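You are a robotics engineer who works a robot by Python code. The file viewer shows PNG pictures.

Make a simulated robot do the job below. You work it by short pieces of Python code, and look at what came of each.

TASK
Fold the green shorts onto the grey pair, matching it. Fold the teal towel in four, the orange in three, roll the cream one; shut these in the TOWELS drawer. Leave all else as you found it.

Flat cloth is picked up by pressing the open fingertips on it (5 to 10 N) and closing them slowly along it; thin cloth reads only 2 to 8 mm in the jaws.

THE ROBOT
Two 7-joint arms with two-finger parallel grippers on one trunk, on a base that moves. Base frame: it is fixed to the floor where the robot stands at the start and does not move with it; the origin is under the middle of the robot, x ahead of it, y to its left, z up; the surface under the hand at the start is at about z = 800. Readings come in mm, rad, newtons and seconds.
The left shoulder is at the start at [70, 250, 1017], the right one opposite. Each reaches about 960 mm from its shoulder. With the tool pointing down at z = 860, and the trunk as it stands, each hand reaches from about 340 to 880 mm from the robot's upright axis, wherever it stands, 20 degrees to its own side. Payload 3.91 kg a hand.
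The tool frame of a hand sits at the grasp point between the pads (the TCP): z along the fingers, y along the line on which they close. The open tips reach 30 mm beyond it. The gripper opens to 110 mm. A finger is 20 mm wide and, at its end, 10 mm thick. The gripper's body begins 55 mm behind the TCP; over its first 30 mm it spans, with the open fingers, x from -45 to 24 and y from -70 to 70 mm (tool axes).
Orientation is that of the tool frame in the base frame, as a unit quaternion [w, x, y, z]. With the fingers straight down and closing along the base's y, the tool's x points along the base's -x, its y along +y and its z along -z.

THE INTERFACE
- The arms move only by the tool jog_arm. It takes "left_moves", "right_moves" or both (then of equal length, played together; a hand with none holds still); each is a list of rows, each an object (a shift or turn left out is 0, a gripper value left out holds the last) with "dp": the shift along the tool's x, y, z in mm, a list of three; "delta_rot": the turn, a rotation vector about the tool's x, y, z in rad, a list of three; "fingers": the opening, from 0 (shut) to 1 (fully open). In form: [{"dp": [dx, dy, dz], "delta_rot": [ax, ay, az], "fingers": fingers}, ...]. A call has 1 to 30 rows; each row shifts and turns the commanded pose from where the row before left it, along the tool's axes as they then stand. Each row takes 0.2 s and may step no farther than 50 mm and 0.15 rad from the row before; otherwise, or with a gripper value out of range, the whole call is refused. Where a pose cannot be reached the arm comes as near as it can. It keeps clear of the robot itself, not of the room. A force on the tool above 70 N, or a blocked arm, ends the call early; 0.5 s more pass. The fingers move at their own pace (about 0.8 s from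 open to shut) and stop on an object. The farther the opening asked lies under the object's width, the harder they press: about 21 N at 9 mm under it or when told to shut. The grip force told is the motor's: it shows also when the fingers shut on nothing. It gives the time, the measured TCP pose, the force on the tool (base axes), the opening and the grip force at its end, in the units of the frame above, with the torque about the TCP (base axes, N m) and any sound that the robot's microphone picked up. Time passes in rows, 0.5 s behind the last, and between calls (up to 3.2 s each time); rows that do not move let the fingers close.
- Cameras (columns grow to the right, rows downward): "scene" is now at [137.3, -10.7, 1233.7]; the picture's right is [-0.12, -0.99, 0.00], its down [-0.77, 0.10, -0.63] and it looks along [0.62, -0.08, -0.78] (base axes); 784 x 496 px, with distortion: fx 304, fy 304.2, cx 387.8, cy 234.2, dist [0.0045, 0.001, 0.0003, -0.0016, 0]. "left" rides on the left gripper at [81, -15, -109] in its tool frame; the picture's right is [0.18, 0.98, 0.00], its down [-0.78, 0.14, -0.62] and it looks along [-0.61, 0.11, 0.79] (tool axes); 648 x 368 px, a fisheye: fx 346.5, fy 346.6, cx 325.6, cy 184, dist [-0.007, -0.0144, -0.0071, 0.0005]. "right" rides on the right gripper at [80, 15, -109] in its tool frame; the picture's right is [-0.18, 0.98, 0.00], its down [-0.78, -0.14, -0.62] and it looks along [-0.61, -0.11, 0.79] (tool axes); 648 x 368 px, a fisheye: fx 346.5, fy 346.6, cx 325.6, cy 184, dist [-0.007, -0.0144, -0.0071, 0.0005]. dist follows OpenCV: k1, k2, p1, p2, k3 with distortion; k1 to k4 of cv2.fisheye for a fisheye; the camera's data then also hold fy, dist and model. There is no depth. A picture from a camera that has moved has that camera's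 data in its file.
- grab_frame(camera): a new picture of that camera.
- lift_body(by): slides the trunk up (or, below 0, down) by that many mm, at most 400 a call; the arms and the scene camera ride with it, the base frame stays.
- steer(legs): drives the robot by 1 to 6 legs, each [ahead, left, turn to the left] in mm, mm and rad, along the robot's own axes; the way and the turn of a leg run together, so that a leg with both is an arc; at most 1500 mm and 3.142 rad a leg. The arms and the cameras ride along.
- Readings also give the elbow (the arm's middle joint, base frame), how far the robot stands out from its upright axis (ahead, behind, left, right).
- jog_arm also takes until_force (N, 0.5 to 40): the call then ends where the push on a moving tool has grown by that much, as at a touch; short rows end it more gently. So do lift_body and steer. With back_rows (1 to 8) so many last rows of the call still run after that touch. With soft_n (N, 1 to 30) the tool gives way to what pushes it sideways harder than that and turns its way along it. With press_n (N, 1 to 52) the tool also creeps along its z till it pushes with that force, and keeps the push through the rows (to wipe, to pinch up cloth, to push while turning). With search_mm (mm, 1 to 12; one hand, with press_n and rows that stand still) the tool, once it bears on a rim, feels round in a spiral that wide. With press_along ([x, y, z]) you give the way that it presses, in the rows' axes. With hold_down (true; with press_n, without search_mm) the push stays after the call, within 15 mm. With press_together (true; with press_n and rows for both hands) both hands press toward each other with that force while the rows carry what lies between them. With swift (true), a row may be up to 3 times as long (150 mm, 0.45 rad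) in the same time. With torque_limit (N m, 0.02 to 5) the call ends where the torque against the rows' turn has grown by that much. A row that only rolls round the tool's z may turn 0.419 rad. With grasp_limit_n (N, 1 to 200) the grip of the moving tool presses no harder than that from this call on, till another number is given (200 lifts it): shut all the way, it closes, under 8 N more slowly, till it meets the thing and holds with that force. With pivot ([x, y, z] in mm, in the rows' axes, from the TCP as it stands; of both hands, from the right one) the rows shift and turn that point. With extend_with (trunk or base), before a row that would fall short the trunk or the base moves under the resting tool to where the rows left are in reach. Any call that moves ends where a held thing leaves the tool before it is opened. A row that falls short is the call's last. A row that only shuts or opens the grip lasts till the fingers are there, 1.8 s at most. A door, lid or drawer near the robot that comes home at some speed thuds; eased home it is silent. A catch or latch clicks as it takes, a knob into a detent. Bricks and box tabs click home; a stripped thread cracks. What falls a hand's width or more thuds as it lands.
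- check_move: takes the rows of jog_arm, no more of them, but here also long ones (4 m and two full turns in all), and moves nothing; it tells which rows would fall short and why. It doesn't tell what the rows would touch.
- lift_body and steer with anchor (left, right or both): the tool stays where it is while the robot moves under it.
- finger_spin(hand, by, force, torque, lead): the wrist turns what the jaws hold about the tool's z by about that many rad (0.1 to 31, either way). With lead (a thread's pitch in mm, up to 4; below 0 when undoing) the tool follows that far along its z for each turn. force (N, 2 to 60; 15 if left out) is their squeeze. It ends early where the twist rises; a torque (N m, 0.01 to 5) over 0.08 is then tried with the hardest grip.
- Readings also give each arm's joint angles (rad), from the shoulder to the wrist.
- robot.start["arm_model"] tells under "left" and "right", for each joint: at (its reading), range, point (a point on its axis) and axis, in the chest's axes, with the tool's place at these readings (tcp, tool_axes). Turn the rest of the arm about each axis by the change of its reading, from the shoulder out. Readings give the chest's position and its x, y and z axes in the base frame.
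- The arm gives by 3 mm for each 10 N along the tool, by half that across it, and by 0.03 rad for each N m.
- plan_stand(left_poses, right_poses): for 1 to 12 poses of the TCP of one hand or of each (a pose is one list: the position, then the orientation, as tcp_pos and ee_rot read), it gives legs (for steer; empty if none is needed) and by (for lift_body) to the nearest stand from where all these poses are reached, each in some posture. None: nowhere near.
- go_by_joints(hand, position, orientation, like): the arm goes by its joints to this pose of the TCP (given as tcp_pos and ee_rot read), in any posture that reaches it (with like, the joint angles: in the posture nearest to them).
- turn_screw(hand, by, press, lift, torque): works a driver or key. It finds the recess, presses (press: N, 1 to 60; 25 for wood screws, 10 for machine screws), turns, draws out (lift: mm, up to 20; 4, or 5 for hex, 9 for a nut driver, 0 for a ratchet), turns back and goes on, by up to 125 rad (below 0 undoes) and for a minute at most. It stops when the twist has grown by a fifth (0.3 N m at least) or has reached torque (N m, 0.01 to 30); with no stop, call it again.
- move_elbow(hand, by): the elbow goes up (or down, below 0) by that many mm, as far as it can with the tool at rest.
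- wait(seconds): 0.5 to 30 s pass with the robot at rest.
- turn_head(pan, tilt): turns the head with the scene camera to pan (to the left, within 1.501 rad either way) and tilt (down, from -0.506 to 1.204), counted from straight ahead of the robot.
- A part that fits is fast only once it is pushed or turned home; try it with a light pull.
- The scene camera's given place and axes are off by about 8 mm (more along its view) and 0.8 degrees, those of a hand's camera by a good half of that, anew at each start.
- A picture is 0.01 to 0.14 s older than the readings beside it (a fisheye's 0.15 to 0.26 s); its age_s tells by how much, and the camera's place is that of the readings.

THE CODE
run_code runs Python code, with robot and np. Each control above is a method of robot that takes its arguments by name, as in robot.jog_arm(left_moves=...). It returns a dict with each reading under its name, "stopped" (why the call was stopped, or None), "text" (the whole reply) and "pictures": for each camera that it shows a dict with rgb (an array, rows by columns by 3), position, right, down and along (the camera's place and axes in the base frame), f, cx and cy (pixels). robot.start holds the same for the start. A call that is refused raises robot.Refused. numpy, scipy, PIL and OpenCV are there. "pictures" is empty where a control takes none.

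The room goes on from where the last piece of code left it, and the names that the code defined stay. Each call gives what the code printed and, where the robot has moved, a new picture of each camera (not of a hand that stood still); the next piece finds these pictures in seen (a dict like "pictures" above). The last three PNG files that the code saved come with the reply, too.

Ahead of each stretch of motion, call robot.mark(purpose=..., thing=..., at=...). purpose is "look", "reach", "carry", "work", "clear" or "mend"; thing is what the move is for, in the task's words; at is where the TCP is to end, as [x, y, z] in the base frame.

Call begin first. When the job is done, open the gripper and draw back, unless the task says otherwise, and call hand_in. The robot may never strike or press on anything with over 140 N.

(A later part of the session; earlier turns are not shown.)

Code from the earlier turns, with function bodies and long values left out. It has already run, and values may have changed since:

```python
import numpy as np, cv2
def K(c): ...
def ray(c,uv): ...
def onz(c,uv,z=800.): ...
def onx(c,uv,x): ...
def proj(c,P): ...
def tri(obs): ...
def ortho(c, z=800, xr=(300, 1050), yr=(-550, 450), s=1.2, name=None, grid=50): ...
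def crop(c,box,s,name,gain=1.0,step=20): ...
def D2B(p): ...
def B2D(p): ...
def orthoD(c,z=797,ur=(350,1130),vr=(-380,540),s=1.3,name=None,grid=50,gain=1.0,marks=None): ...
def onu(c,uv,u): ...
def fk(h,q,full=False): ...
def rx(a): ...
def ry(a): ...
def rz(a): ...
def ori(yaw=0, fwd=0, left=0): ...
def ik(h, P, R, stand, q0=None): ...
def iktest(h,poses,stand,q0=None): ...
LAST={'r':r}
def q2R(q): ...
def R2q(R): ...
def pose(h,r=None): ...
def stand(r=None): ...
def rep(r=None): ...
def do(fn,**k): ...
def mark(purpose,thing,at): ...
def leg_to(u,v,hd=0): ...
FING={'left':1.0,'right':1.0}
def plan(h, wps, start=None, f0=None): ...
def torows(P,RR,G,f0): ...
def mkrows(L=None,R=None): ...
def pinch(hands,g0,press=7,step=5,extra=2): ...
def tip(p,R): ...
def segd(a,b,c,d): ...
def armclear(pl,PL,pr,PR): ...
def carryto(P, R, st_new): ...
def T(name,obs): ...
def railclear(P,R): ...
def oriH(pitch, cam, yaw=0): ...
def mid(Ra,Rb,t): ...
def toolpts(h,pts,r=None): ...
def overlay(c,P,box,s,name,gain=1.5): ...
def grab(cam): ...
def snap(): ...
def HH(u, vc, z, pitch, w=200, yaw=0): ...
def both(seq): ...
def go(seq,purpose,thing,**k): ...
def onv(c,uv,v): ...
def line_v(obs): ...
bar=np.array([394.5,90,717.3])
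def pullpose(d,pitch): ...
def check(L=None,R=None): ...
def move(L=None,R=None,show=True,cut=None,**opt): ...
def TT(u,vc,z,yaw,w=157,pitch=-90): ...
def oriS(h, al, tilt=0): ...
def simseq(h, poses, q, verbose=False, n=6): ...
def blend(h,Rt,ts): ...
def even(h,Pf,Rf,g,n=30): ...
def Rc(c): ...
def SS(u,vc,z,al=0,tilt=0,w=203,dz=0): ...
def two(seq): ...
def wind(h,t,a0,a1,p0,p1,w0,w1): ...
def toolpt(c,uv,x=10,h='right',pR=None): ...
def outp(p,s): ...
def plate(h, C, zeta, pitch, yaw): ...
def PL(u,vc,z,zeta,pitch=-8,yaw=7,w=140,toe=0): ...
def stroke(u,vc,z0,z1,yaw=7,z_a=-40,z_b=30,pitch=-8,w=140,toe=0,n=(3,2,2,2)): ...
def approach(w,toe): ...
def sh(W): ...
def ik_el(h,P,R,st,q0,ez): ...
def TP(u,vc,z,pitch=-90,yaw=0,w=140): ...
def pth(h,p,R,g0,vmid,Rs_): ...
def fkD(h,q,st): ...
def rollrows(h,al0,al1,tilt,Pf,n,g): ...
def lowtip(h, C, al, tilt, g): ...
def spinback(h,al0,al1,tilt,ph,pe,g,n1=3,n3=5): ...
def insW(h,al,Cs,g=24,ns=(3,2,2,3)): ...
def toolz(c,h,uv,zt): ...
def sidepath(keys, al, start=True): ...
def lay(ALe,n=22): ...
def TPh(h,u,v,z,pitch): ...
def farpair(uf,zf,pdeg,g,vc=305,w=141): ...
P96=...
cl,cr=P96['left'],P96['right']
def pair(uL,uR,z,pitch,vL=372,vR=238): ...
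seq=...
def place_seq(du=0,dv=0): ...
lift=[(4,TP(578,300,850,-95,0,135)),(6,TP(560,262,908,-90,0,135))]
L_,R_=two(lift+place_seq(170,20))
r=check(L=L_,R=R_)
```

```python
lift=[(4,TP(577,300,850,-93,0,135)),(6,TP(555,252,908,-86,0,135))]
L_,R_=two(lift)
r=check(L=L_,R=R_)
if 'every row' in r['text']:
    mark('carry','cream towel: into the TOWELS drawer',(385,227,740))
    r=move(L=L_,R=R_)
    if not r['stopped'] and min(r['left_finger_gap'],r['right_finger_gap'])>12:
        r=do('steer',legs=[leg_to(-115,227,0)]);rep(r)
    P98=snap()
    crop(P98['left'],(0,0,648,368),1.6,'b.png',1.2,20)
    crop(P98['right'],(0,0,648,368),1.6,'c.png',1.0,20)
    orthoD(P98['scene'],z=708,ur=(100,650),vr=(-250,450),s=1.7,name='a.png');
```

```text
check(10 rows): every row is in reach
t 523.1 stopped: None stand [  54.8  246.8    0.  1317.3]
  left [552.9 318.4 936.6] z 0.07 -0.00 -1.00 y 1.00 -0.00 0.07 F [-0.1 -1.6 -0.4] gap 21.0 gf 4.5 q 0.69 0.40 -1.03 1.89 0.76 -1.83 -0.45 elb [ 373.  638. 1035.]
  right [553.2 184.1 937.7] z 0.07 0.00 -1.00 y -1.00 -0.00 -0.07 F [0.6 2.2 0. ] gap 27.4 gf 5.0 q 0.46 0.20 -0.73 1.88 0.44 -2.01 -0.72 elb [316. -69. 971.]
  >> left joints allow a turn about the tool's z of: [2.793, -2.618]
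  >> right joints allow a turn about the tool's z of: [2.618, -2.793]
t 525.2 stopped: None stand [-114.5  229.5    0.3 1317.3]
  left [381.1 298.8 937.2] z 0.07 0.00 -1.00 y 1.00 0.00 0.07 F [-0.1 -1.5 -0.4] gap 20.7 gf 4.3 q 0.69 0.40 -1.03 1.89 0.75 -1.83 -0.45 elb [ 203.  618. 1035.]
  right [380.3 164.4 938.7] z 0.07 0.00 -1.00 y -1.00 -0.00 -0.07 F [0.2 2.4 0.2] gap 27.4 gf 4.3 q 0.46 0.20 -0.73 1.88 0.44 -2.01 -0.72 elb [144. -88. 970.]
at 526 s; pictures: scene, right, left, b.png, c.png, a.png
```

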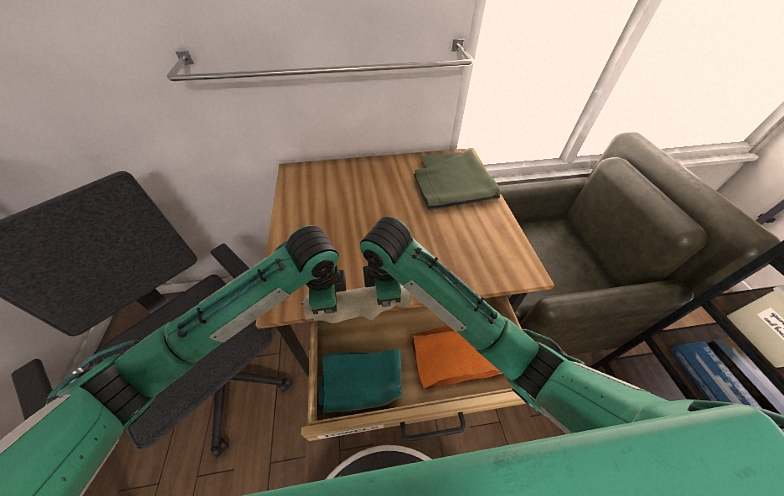

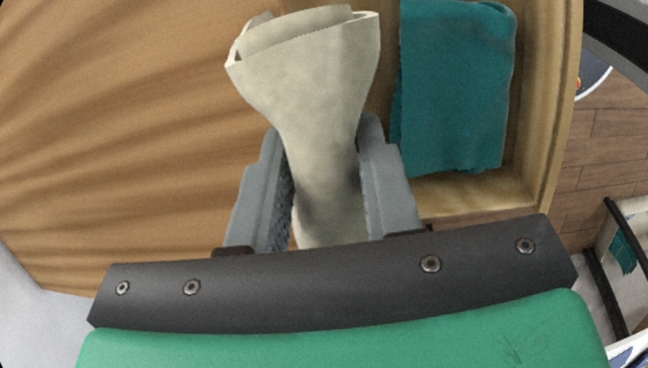

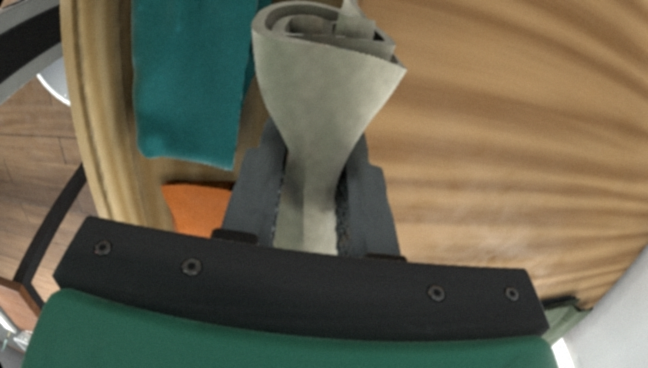

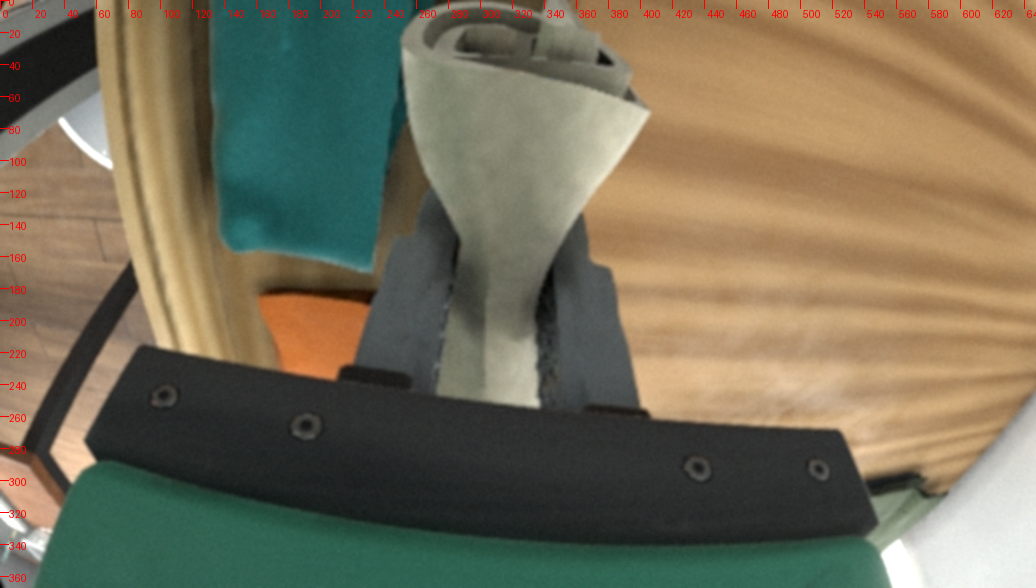

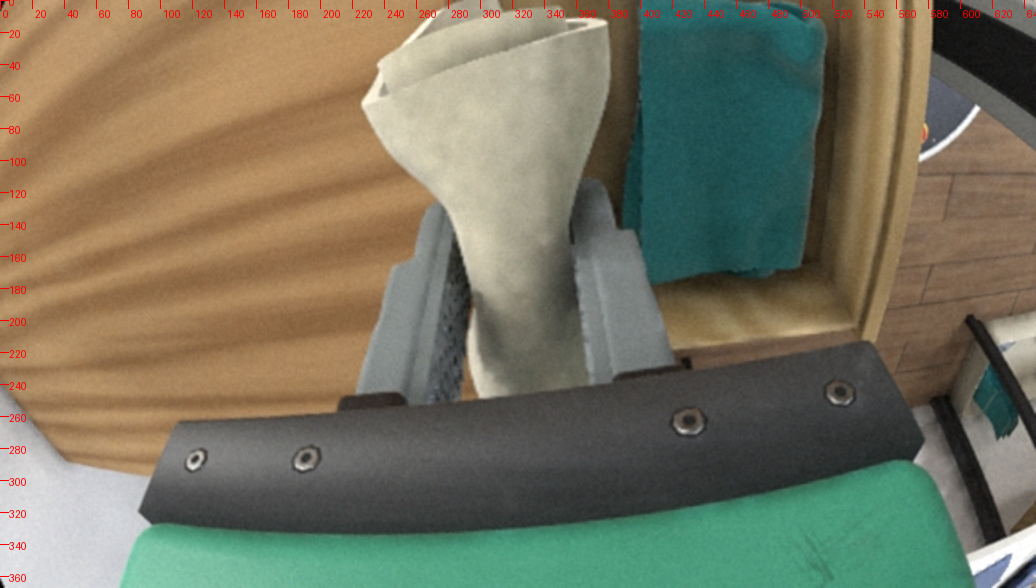

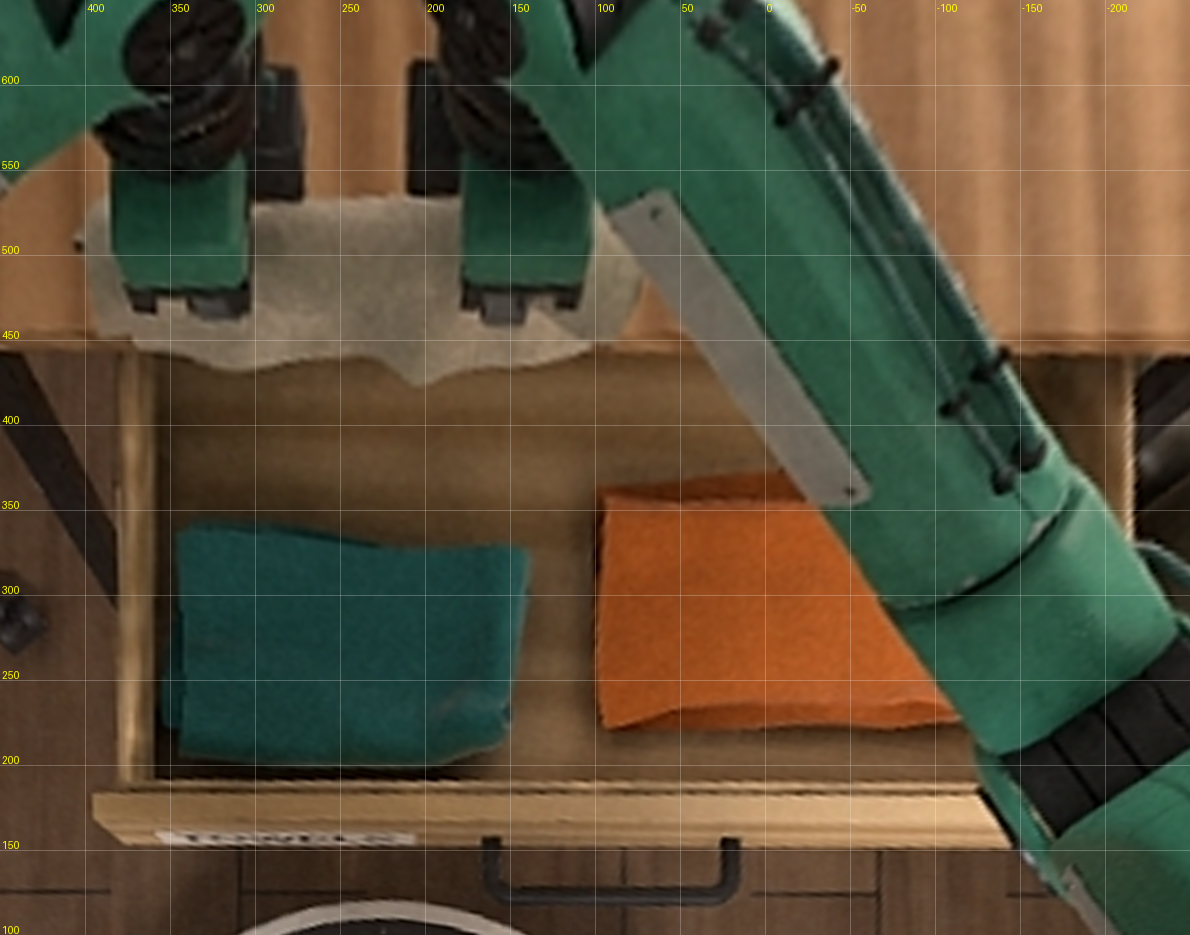

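```python
cl,cr,s=P98['left'],P98['right'],P98['scene']
print('teal far R',B2D(onz(cr,[(400,15),(399,60),(390,130)],705)).round().tolist())
print('teal far L',B2D(onz(cl,[(252,55),(240,110),(233,166)],705)).round().tolist())
print('teal left edge',B2D(onz(cr,[(420,175),(500,166)],708)).round().tolist())
print('left wall top inner/outer',B2D(onz(cr,[(440,213),(530,204),(440,217)],758)).round().tolist(),'foot',B2D(onz(cr,[(440,176),(510,170)],691)).round().tolist())
print('orange left',B2D(onz(cl,[(163,183),(228,188)],705)).round().tolist())
print('scene desk edge',B2D(onz(s,[(270,326),(300,321),(440,304)],797)).round().tolist(),B2D(s['position']))
for h in ('left','right'):
    p,R=pose(h);g=LAST['r'][h+'_finger_gap'];ne=-R[:,1]*np.sign(R[0,1])
    print(h,[proj(s,D2B(p+30*R[:,2]+(g/2+11)*ne+k*10*R[:,0])).round(1).tolist() for k in (-1,1)])
crop(s,(280,260,440,340),7,'a.png',1.2,10)
```

```text
teal far R [[324.0, 154.0, 705.0], [330.0, 201.0, 705.0], [346.0, 282.0, 705.0]]
teal far L [[336.0, 271.0, 705.0], [328.0, 207.0, 705.0], [323.0, 131.0, 705.0]]
teal left edge [[314.0, 348.0, 708.0], [209.0, 346.0, 708.0]]
left wall top inner/outer [[297.0, 367.0, 758.0], [181.0, 370.0, 758.0], [297.0, 374.0, 758.0]] foot [[285.0, 366.0, 691.0], [185.0, 368.0, 691.0]]
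orange left [[229.0, 94.0, 705.0], [317.0, 96.0, 705.0]]
scene desk edge [[401.0, 462.0, 797.0], [403.0, 387.0, 797.0], [397.0, 17.0, 797.0]] [  25.8  215.5 1537.7]
left [[[333.3, 310.7]], [[324.3, 311.9]]]
right [[[383.7, 305.2]], [[392.3, 304.0]]]
at 526 s; pictures: a.png
```

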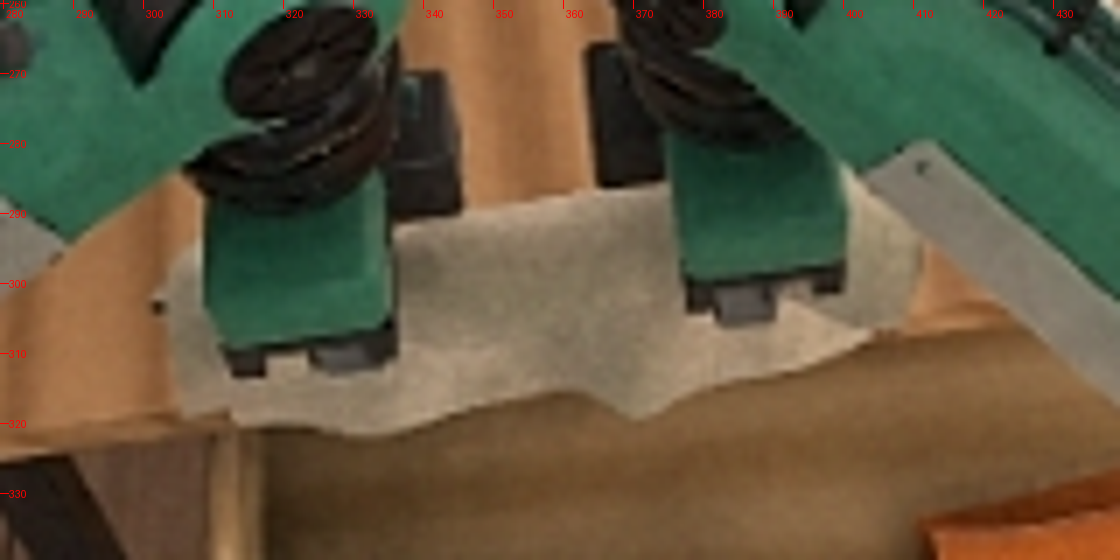

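```python
f=lambda u,z,p:TP(u,229,z,p,0,134)
seq=[(5,f(335,874,-85)),(4,f(316,806,-83)),(4,f(343,762,-75)),(5,f(379,729,-66))]
L_,R_=two(seq)
r=check(L=L_,R=R_)
if 'every row' in r['text']:
    mark('carry','cream towel: into the TOWELS drawer',(384,229,741))
    r=move(L=L_,R=R_)
    P99=snap()
    crop(P99['left'],(0,0,648,368),1.6,'b.png',1.4,20)
    crop(P99['right'],(0,0,648,368),1.6,'c.png',1.2,20)
    crop(P99['scene'],(260,260,480,420),5,'a.png',1.3,20)
```

```text
check(18 rows): every row is in reach
t 532.9 stopped: None stand [-114.3  229.4    0.3 1316.8]
  left [368.3 296.8 755.5] z 0.41 -0.00 -0.91 y 0.91 -0.00 0.41 F [-0.7  0.2 -0.2] gap 19.6 gf 3.9 q 0.46 0.43 -1.25 1.69 0.18 -1.30 -0.34 elb [129. 626. 988.]
  right [367.8 162.3 756. ] z 0.40 -0.00 -0.92 y -0.92 -0.00 -0.40 F [0.5 0.3 0.3] gap 27.2 gf 4.5 q 0.32 0.36 -1.05 1.69 0.09 -1.33 -0.51 elb [  85. -146.  959.]
  >> left joints allow a turn about the tool's z of: [2.967, -2.618]
  >> right joints allow a turn about the tool's z of: [2.269, -2.967]
at 533 s; pictures: scene, right, left, b.png, c.png, a.png
```

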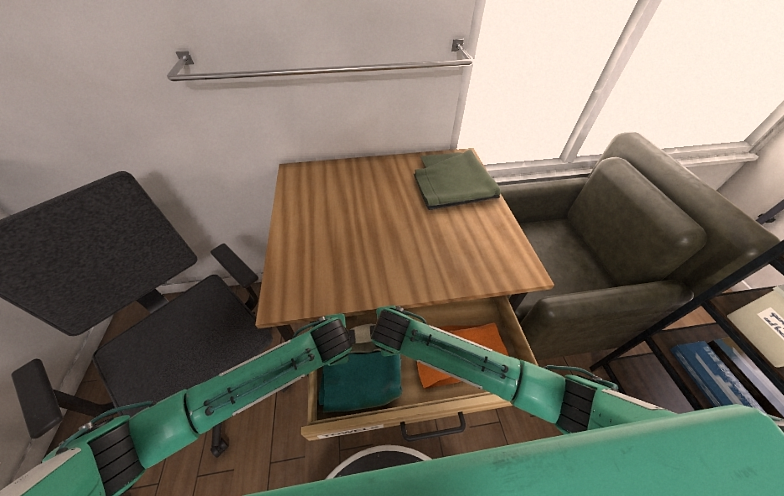

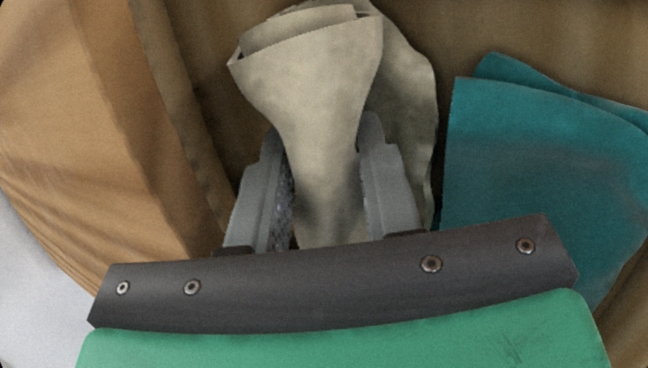

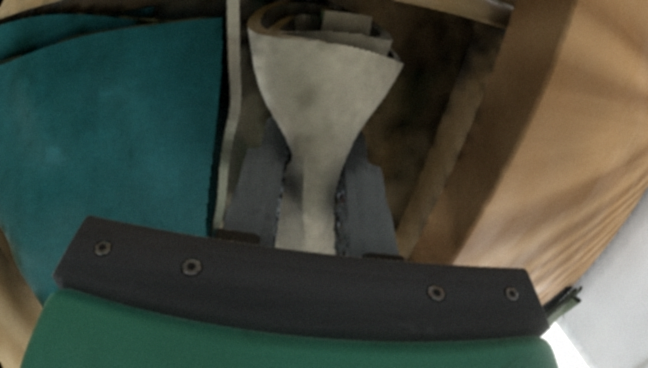

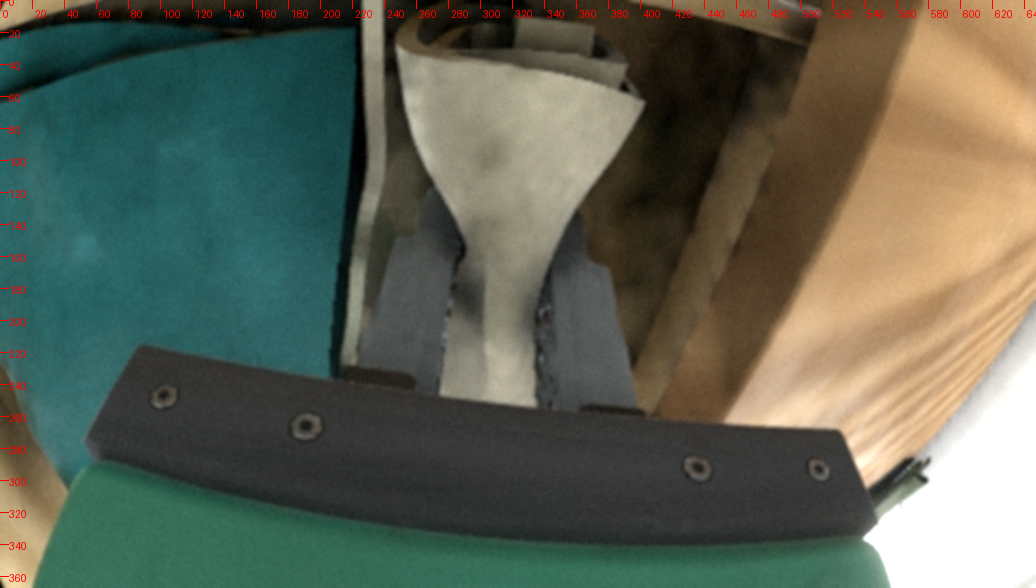

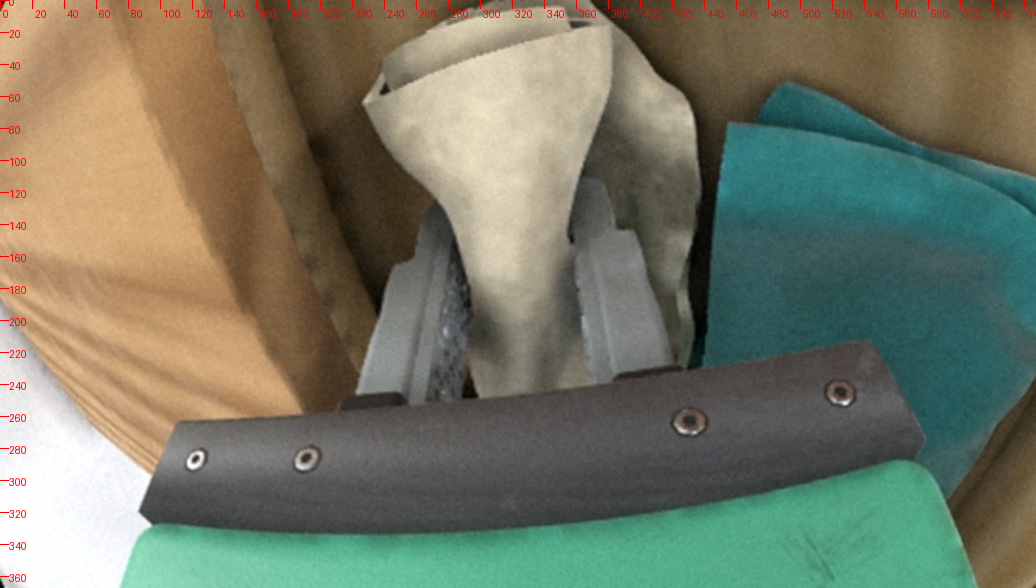

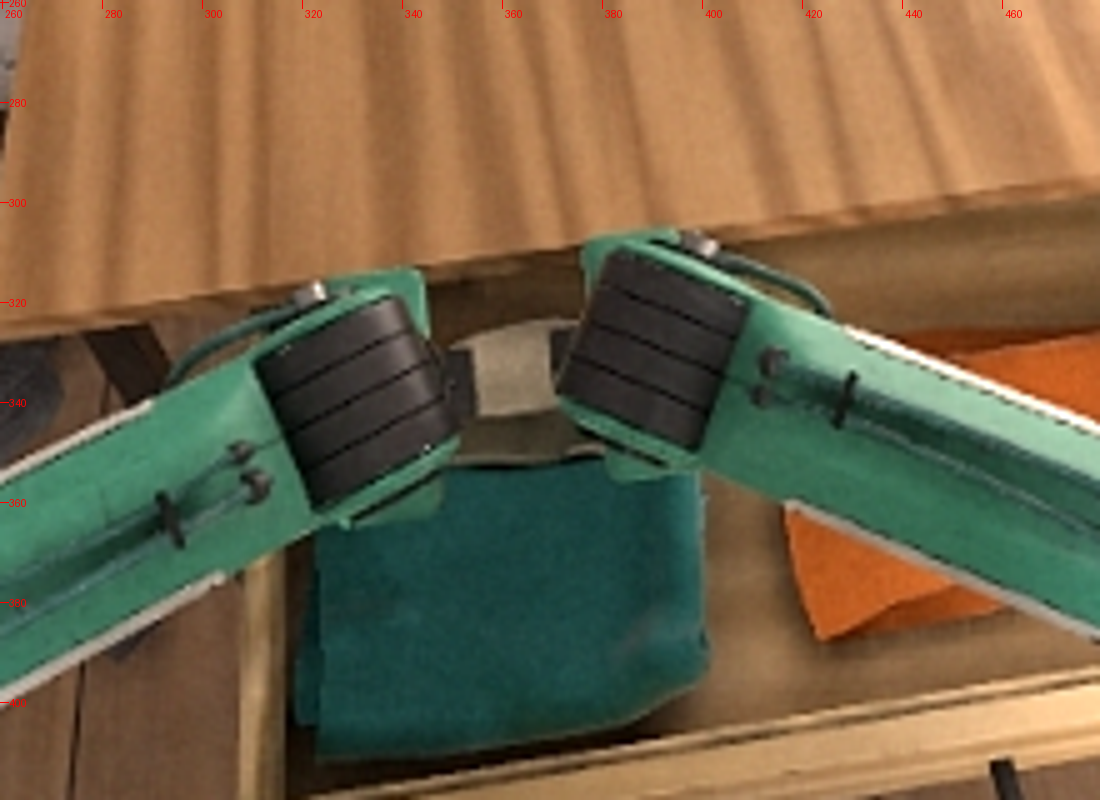

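```python
cl,cr=P99['left'],P99['right']
print('cam',B2D(cl['position']).round(),B2D(cr['position']).round())
eL=[(572,20),(535,130),(455,255)];eR=[(75,30),(120,150),(188,252)]
print('top edge',B2D(onz(cl,eL,797)).round().tolist(),B2D(onz(cr,eR,797)).round().tolist())
lL=[(505,30),(465,140),(410,255)];lR=[(135,30),(175,140),(222,243)]
for u in (412,):print('lower edge',onu(cl,lL,u).round().tolist(),onu(cr,lR,u).round().tolist())
bL=[(470,70),(437,150),(398,232)];bR=[(160,30),(198,140),(232,205)]
for u in (432,452,470):print('band',u,onu(cl,bL,u).round().tolist(),onu(cr,bR,u).round().tolist())
print('band on floor',B2D(onz(cl,bL,691)).round().tolist(),B2D(onz(cr,bR,691)).round().tolist())
crop(cl,(340,0,600,270),4,'b.png',2.0,20);crop(cr,(60,0,300,270),4,'c.png',1.6,20)
```

```text
cam [317. 378. 850.] [312.  82. 850.]
top edge [[425.0, 384.0, 797.0], [431.0, 342.0, 797.0], [423.0, 279.0, 797.0]] [[423.0, 79.0, 797.0], [427.0, 126.0, 797.0], [420.0, 179.0, 797.0]]
lower edge [[412.0, 371.0, 782.0], [412.0, 329.0, 783.0], [412.0, 267.0, 783.0]] [[412.0, 88.0, 781.0], [412.0, 131.0, 782.0], [412.0, 184.0, 784.0]]
band 432 [[432.0, 346.0, 757.0], [432.0, 305.0, 756.0], [432.0, 247.0, 754.0]] [[432.0, 94.0, 755.0], [432.0, 149.0, 757.0], [432.0, 193.0, 753.0]]
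band 452 [[452.0, 341.0, 741.0], [452.0, 292.0, 739.0], [452.0, 224.0, 737.0]] [[452.0, 96.0, 739.0], [452.0, 160.0, 741.0], [452.0, 211.0, 737.0]]
band 470 [[470.0, 336.0, 726.0], [470.0, 281.0, 725.0], [470.0, 204.0, 722.0]] [[470.0, 98.0, 725.0], [470.0, 170.0, 727.0], [470.0, 227.0, 723.0]]
band on floor [[514.0, 324.0, 691.0], [511.0, 254.0, 691.0], [507.0, 162.0, 691.0]] [[514.0, 102.0, 691.0], [517.0, 196.0, 691.0], [510.0, 264.0, 691.0]]
at 533 s; pictures: b.png, c.png
```

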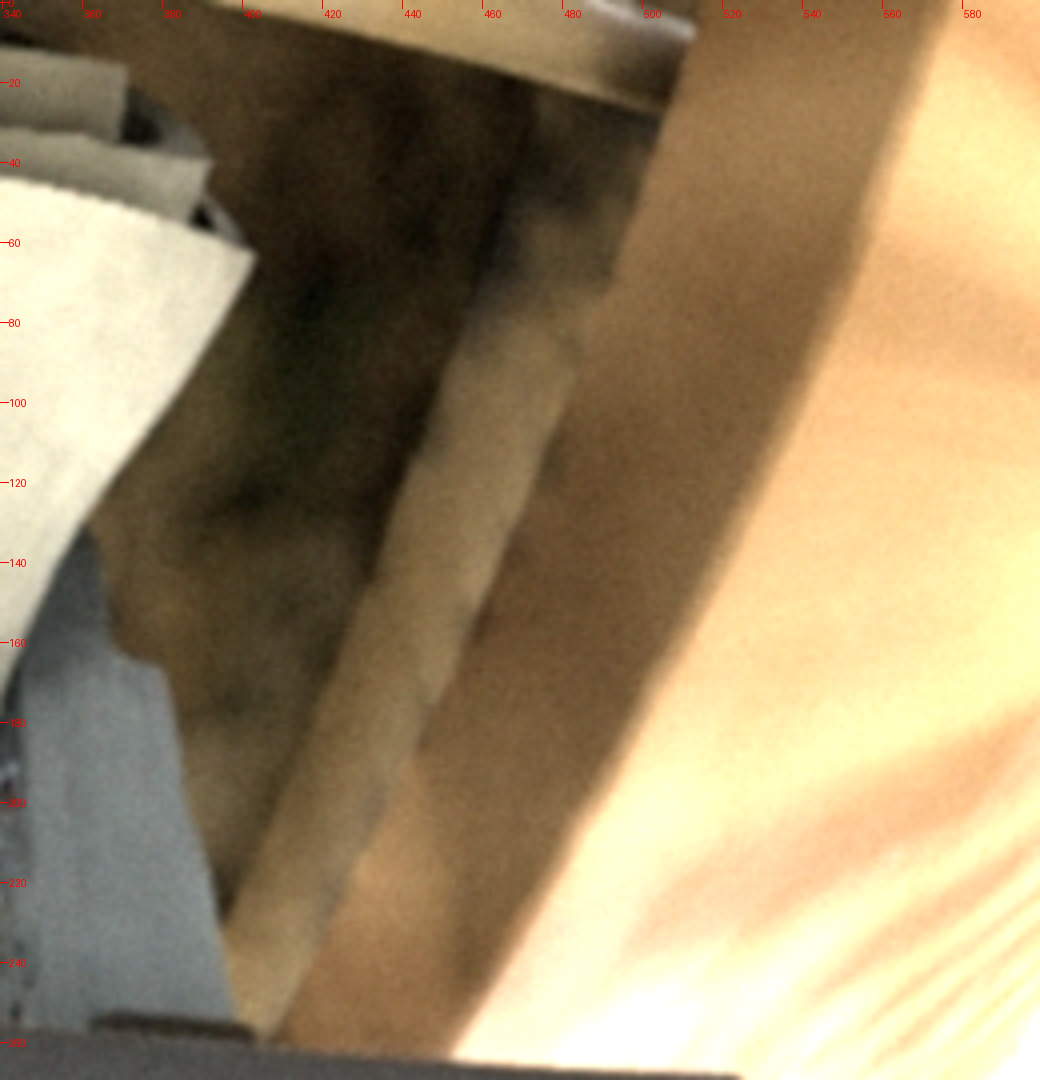

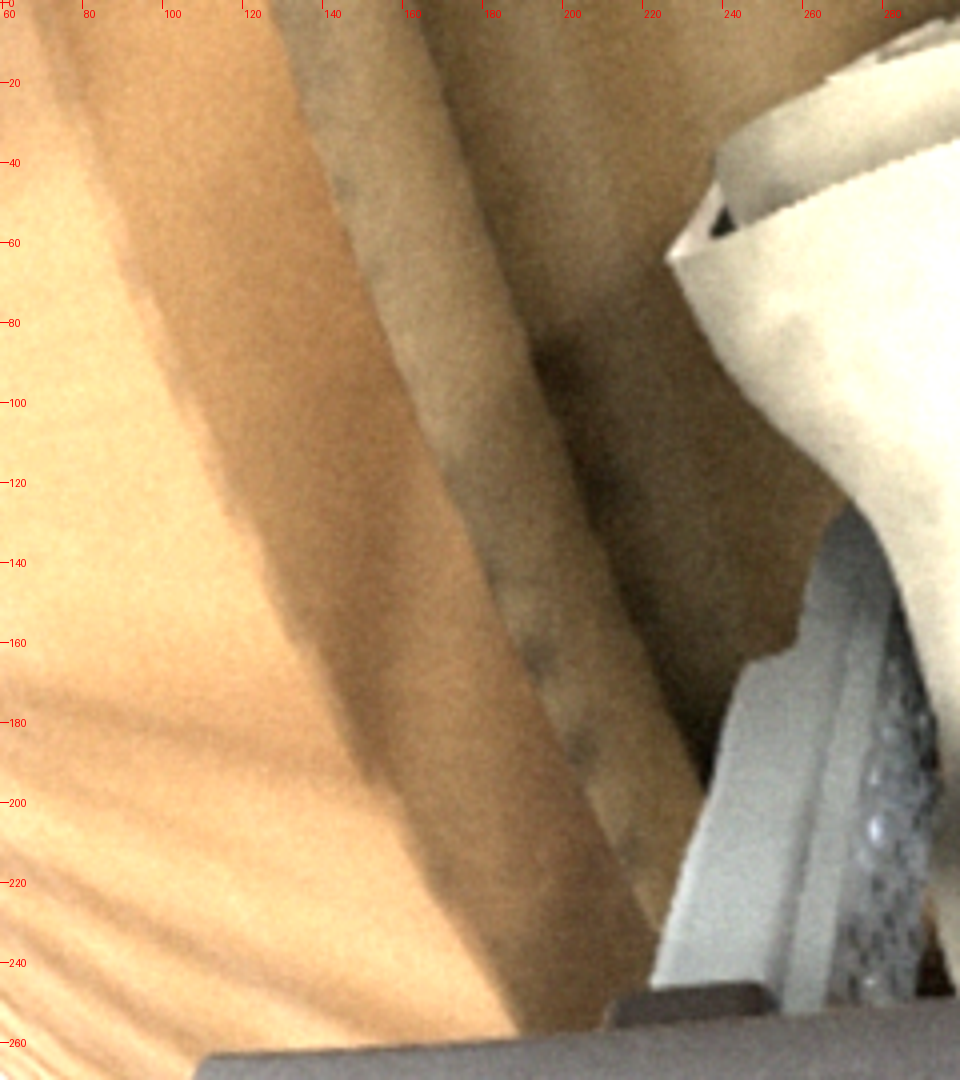

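```python
fp=lambda uf,zf,p,g:farpair(uf,zf,p,g,229,134)
L_,R_=two([(4,f(383,715.5,-64))])
rel=[(2,fp(408,732,64,40),40),(2,fp(408,746,65,56),56),(2,fp(398,764,66,72),72),(5,f(322,805,-62),76)]
L2,R2=two([(4,f(383,715.5,-64))]+rel)
r=check(L=L2,R=R2)
if 'every row' in r['text']:
    r=move(L=L_,R=R_)
    if not r['stopped']:
        FING['left']=20/110;FING['right']=27/110
        L_,R_=two(rel)
        mark('clear','cream towel: let go in the drawer',(308,229,831))
        r=move(L=L_,R=R_,grasp_limit_n=200)
    P100=snap()
    crop(P100['left'],(0,0,648,368),1.6,'b.png',1.4,20)
    crop(P100['right'],(0,0,648,368),1.6,'c.png',1.2,20)
    crop(P100['scene'],(260,260,480,420),5,'a.png',1.3,20)
```

```text
check(15 rows): every row is in reach
t 534.1 stopped: None stand [-114.3  229.4    0.3 1316.8]
  left [370.2 296.  742.9] z 0.43 -0.00 -0.90 y 0.90 0.00 0.43 F [-0.5  0.6  0. ] gap 19.6 gf 4.5 q 0.45 0.42 -1.26 1.66 0.13 -1.26 -0.33 elb [125. 624. 984.]
  right [369.2 162.5 742.1] z 0.44 0.00 -0.90 y -0.90 0.00 -0.44 F [0.4 0.  0.3] gap 27.2 gf 4.5 q 0.30 0.36 -1.06 1.66 0.03 -1.27 -0.48 elb [  80. -145.  956.]
  >> left joints allow a turn about the tool's z of: [2.967, -2.618]
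  >> right joints allow a turn about the tool's z of: [2.269, -2.967]
t 536.8 stopped: None stand [-114.3  229.4    0.3 1316.7]
  left [307.3 295.8 831.1] z 0.47 0.00 -0.88 y 0.88 -0.00 0.47 F [-0.2  0.8 -0.1] gap 74.5 gf 0.0 q 0.41 0.49 -1.26 2.01 0.07 -1.51 -0.28 elb [107. 650. 989.]
  right [308.3 162.2 831.7] z 0.47 -0.01 -0.88 y -0.88 0.00 -0.47 F [ 0.6 -0.2  0.4] gap 75.3 gf 0.1 q 0.25 0.42 -1.07 2.00 -0.02 -1.53 -0.45 elb [  58. -169.  959.]
  >> left joints allow a turn about the tool's z of: [2.967, -2.618]
  >> right joints allow a turn about the tool's z of: [2.269, -2.967]
at 537 s; pictures: scene, right, left, b.png, c.png, a.png
```

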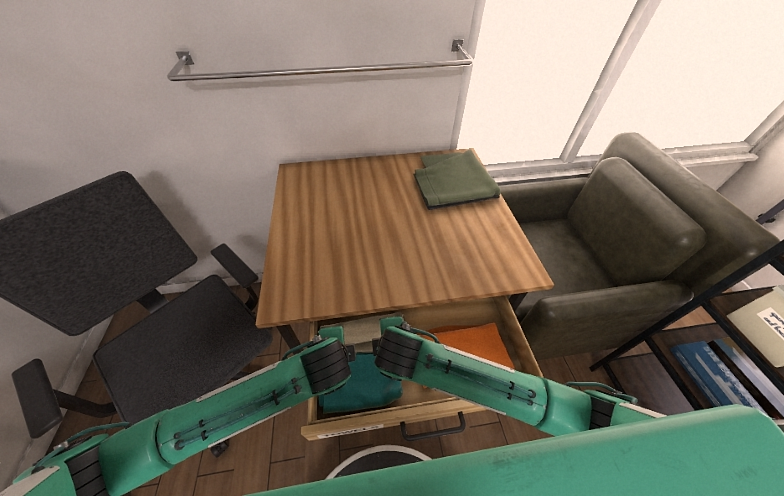

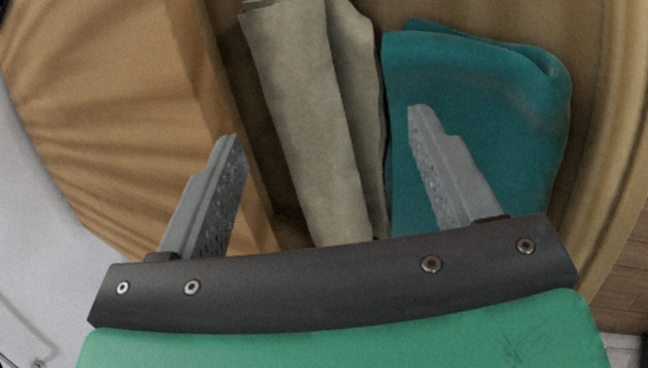

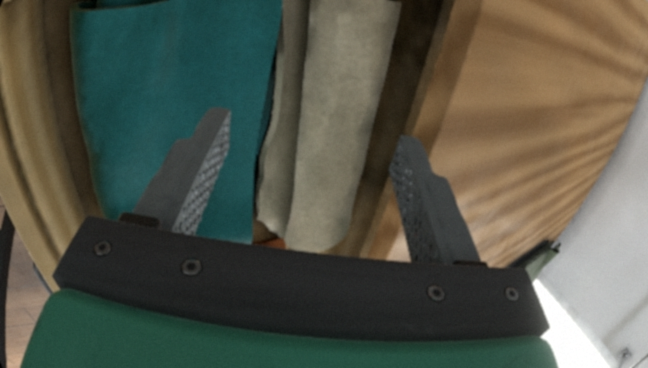

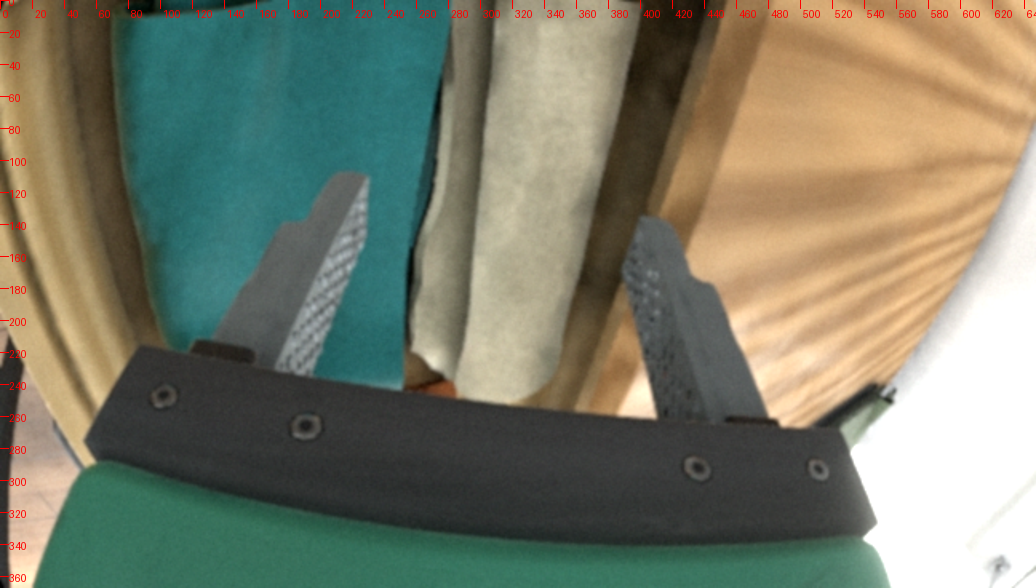

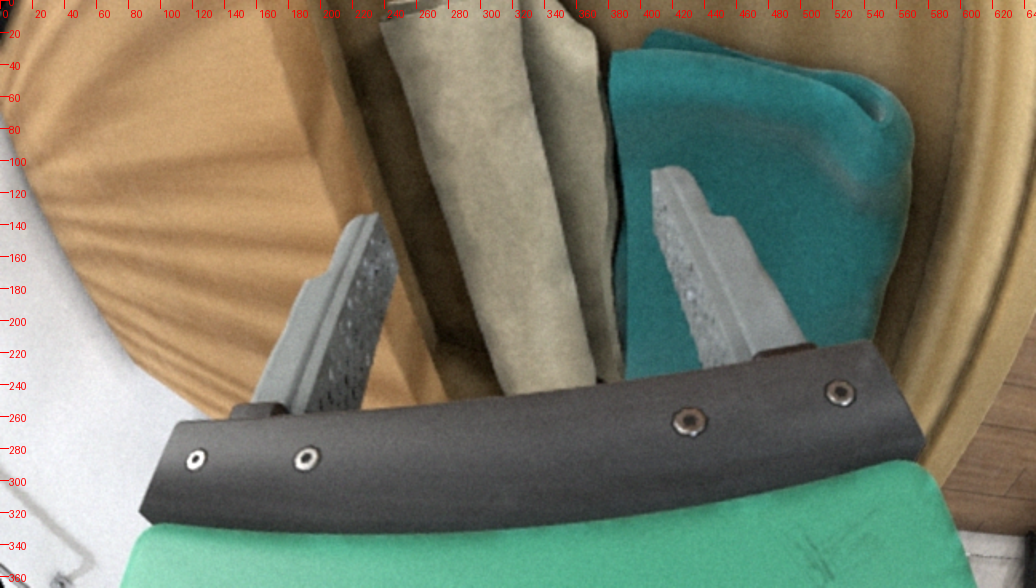

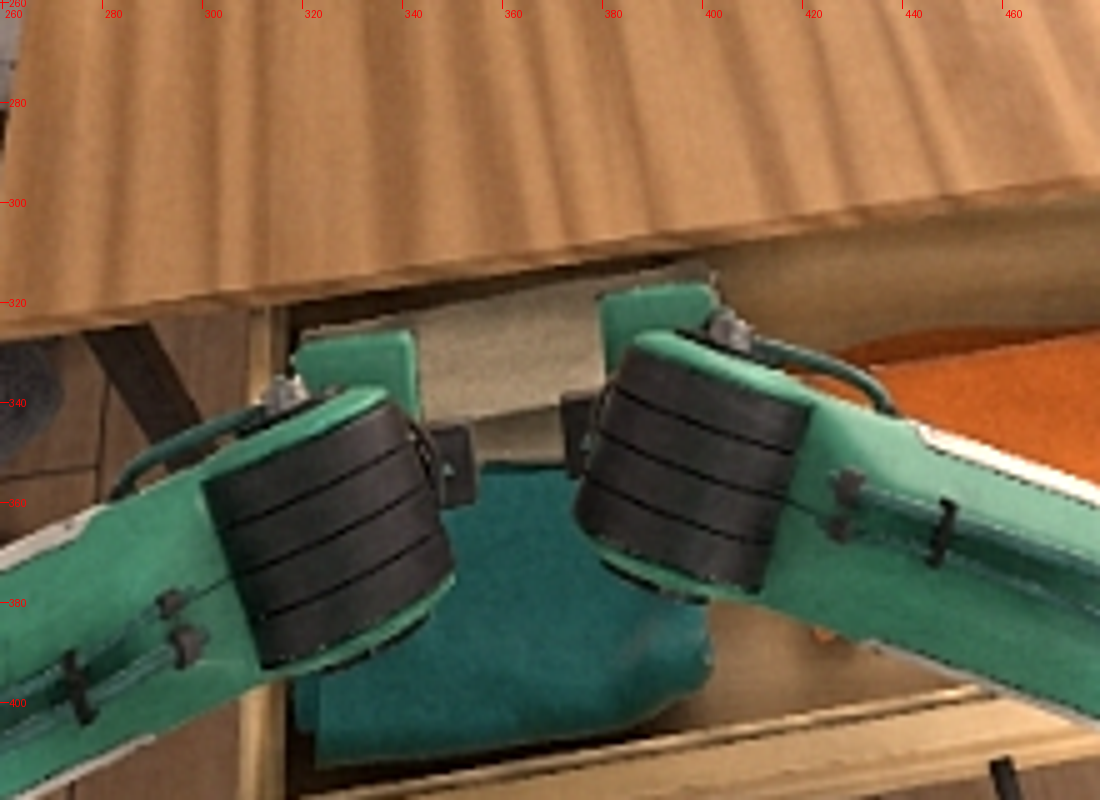

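```python
cl,cr=P100['left'],P100['right']
print('L flap',B2D(onz(cl,[(283,20),(275,100),(258,170),(260,215)],698)).round().tolist())
print('L near',B2D(onz(cl,[(309,20),(301,100),(293,180),(286,240)],712)).round().tolist())
print('L far',B2D(onz(cl,[(397,20),(378,100),(357,190),(347,232)],714)).round().tolist())
print('L teal',B2D(onz(cl,[(281,20),(265,100),(255,170),(252,238)],708)).round().tolist())
print('R flap',B2D(onz(cr,[(350,2),(373,25),(380,100),(386,225)],698)).round().tolist())
print('R near',B2D(onz(cr,[(326,10),(333,70),(350,140),(372,235)],712)).round().tolist())
print('R far',B2D(onz(cr,[(238,15),(262,80),(285,150),(316,245)],714)).round().tolist())
print('R teal',B2D(onz(cr,[(381,32),(386,100),(391,170),(391,232)],708)).round().tolist(),B2D(onz(cr,[(572,80),(555,160),(545,210)],703)).round().tolist())
crop(cl,(220,0,440,260),4,'b.png',1.7,20);crop(cr,(210,0,430,260),4,'c.png',1.5,20)
```

```text
L flap [[345.0, 327.0, 698.0], [347.0, 263.0, 698.0], [337.0, 198.0, 698.0], [342.0, 142.0, 698.0]]
L near [[357.0, 330.0, 712.0], [362.0, 269.0, 712.0], [365.0, 192.0, 712.0], [367.0, 113.0, 712.0]]
L far [[431.0, 338.0, 714.0], [433.0, 266.0, 714.0], [439.0, 165.0, 714.0], [443.0, 102.0, 714.0]]
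L teal [[339.0, 329.0, 708.0], [334.0, 269.0, 708.0], [331.0, 206.0, 708.0], [331.0, 123.0, 708.0]]
R flap [[352.0, 117.0, 698.0], [337.0, 135.0, 698.0], [339.0, 194.0, 698.0], [346.0, 330.0, 698.0]]
R near [[364.0, 120.0, 712.0], [367.0, 165.0, 712.0], [363.0, 225.0, 712.0], [355.0, 333.0, 712.0]]
R far [[442.0, 113.0, 714.0], [435.0, 172.0, 714.0], [432.0, 243.0, 714.0], [428.0, 372.0, 714.0]]
R teal [[328.0, 138.0, 708.0], [330.0, 189.0, 708.0], [332.0, 252.0, 708.0], [336.0, 327.0, 708.0]] [[201.0, 161.0, 703.0], [203.0, 222.0, 703.0], [201.0, 270.0, 703.0]]
at 537 s; pictures: b.png, c.png
```

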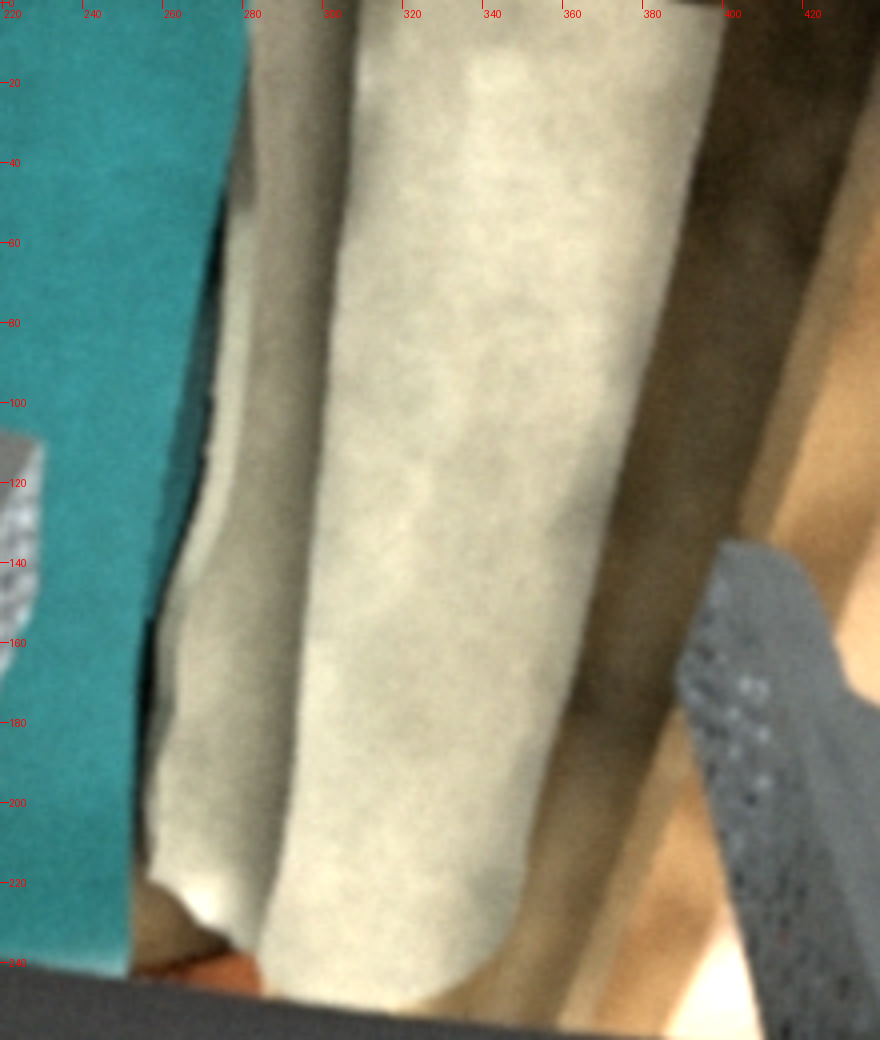

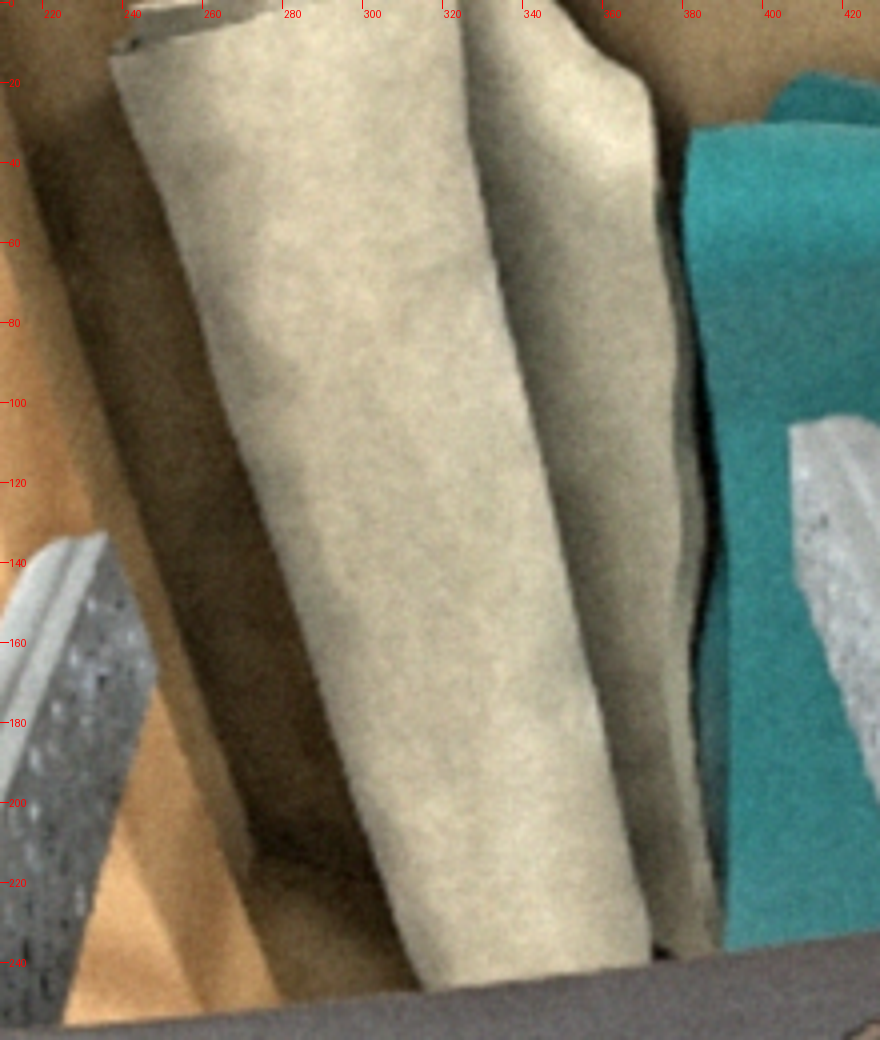

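```python
print(bar)
Rh=oriH(-52,-1);b0=np.array([122.,90,717])
pre=b0-62*Rh[:,2]
pl,Rl=pose('left')
WR=[(5,[205,125,858],oriH(-58,-1),50),(6,pre+[8,0,38],Rh,34),(3,pre,Rh,34)]
WL=[(6,[290,380,900],Rl,80),(8,[260,470,930],Rl,90)]
r=check(L=WL,R=WR+[(4,b0-14*Rh[:,2],Rh,34),(10,b0+[272,0,0]-14*Rh[:,2],Rh,34)])
iktest('right',[(w[1],w[2]) for w in WR]+[(b0+[d,0,0]-14*Rh[:,2],Rh) for d in (0,140,272)],(-114.3,229.4,0.3,1317),np.array(LAST['r']['right_joint angles']))
iktest('left',[(w[1],w[2]) for w in WL],(-114.3,229.4,0.3,1317),np.array(LAST['r']['left_joint angles']));
```

```text
[394.5  90.  717.3]
check(28 rows): every row is in reach
right [205. 125. 858.] err 0 0.00 q 0.06 0.59 -1.16 2.27 -0.24 -1.56 -0.34 elbow [ -10. -225.  977.]
right [ 91.8  90.  803.9] err 0 0.00 q -0.16 0.74 -1.34 2.22 -0.67 -1.39 -0.07 elbow [ -85. -271. 1011.]
right [ 83.8  90.  765.9] err 0 0.00 q -0.17 0.72 -1.35 2.11 -0.70 -1.32 -0.00 elbow [ -89. -265. 1007.]
right [113.4  90.  728. ] err 0 0.00 q -0.12 0.68 -1.33 1.99 -0.65 -1.24 0.02 elbow [ -73. -254.  997.]
right [253.4  90.  728. ] err 0 0.00 q 0.12 0.63 -1.23 1.88 -0.36 -1.15 -0.13 elbow [   5. -239.  988.]
right [385.4  90.  728. ] err 0 0.00 q 0.33 0.55 -1.18 1.66 -0.13 -1.04 -0.26 elbow [  81. -210.  989.]
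left [290. 380. 900.] err 0 0.00 q 0.42 0.71 -1.19 2.26 0.20 -1.57 -0.30 elbow [  91.  732. 1035.]
left [260. 470. 930.] err 0 0.00 q 0.37 1.03 -1.12 2.43 0.28 -1.42 -0.28 elbow [  43.  817. 1115.]
at 537 s; pictures: scene
```

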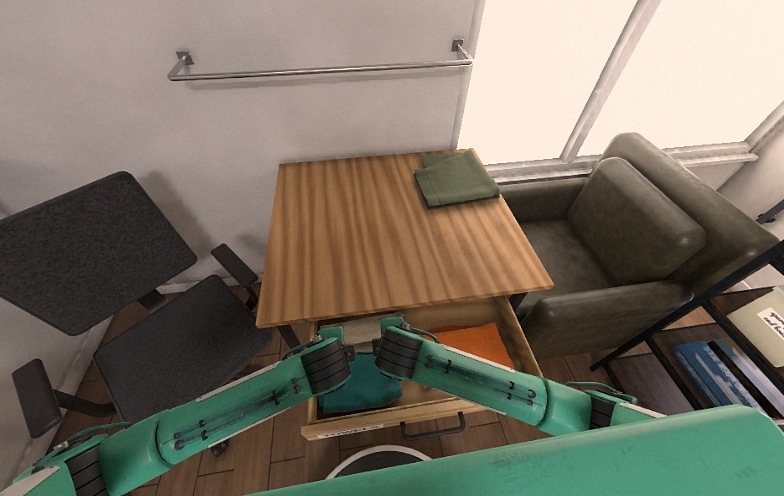

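```python
WL=[(9,[310,395,885],oriH(-52,1),80)]
r=check(L=WL,R=WR)
if 'every row' in r['text']:
    mark('reach','TOWELS drawer: handle',b0-14*Rh[:,2])
    move(L=WL,R=WR)
    P101=snap()
    crop(P101['right'],(0,0,648,368),1.6,'c.png',1.2,20)
    crop(P101['left'],(0,0,648,368),1.6,'b.png',1.3,20)
    orthoD(P101['scene'],z=712,ur=(80,520),vr=(-230,430),s=1.9,name='a.png',gain=1.3);
```

```text
check(14 rows): every row is in reach
t 539.8 stopped: None stand [-114.3  229.4    0.3 1317.8]
  left [309.6 395.3 885.1] z 0.62 0.00 -0.78 y 0.78 -0.00 0.62 F [-0.6  0.7  0.1] gap 80.6 gf 0.1 q 0.39 0.78 -1.23 2.23 -0.04 -1.41 -0.24 elb [  75.  746. 1046.]
  right [ 84.2  89.7 766. ] z 0.61 0.01 -0.79 y -0.79 0.01 -0.61 F [ 0.4 -0.2  0.5] gap 33.3 gf 0.0 q -0.18 0.70 -1.33 2.11 -0.70 -1.31 -0.02 elb [ -97. -265. 1005.]
  >> left joints allow a turn about the tool's z of: [3.84, -3.665]
  >> right joints allow a turn about the tool's z of: [4.363, -3.84]
at 540 s; pictures: scene, right, left, c.png, b.png, a.png
```

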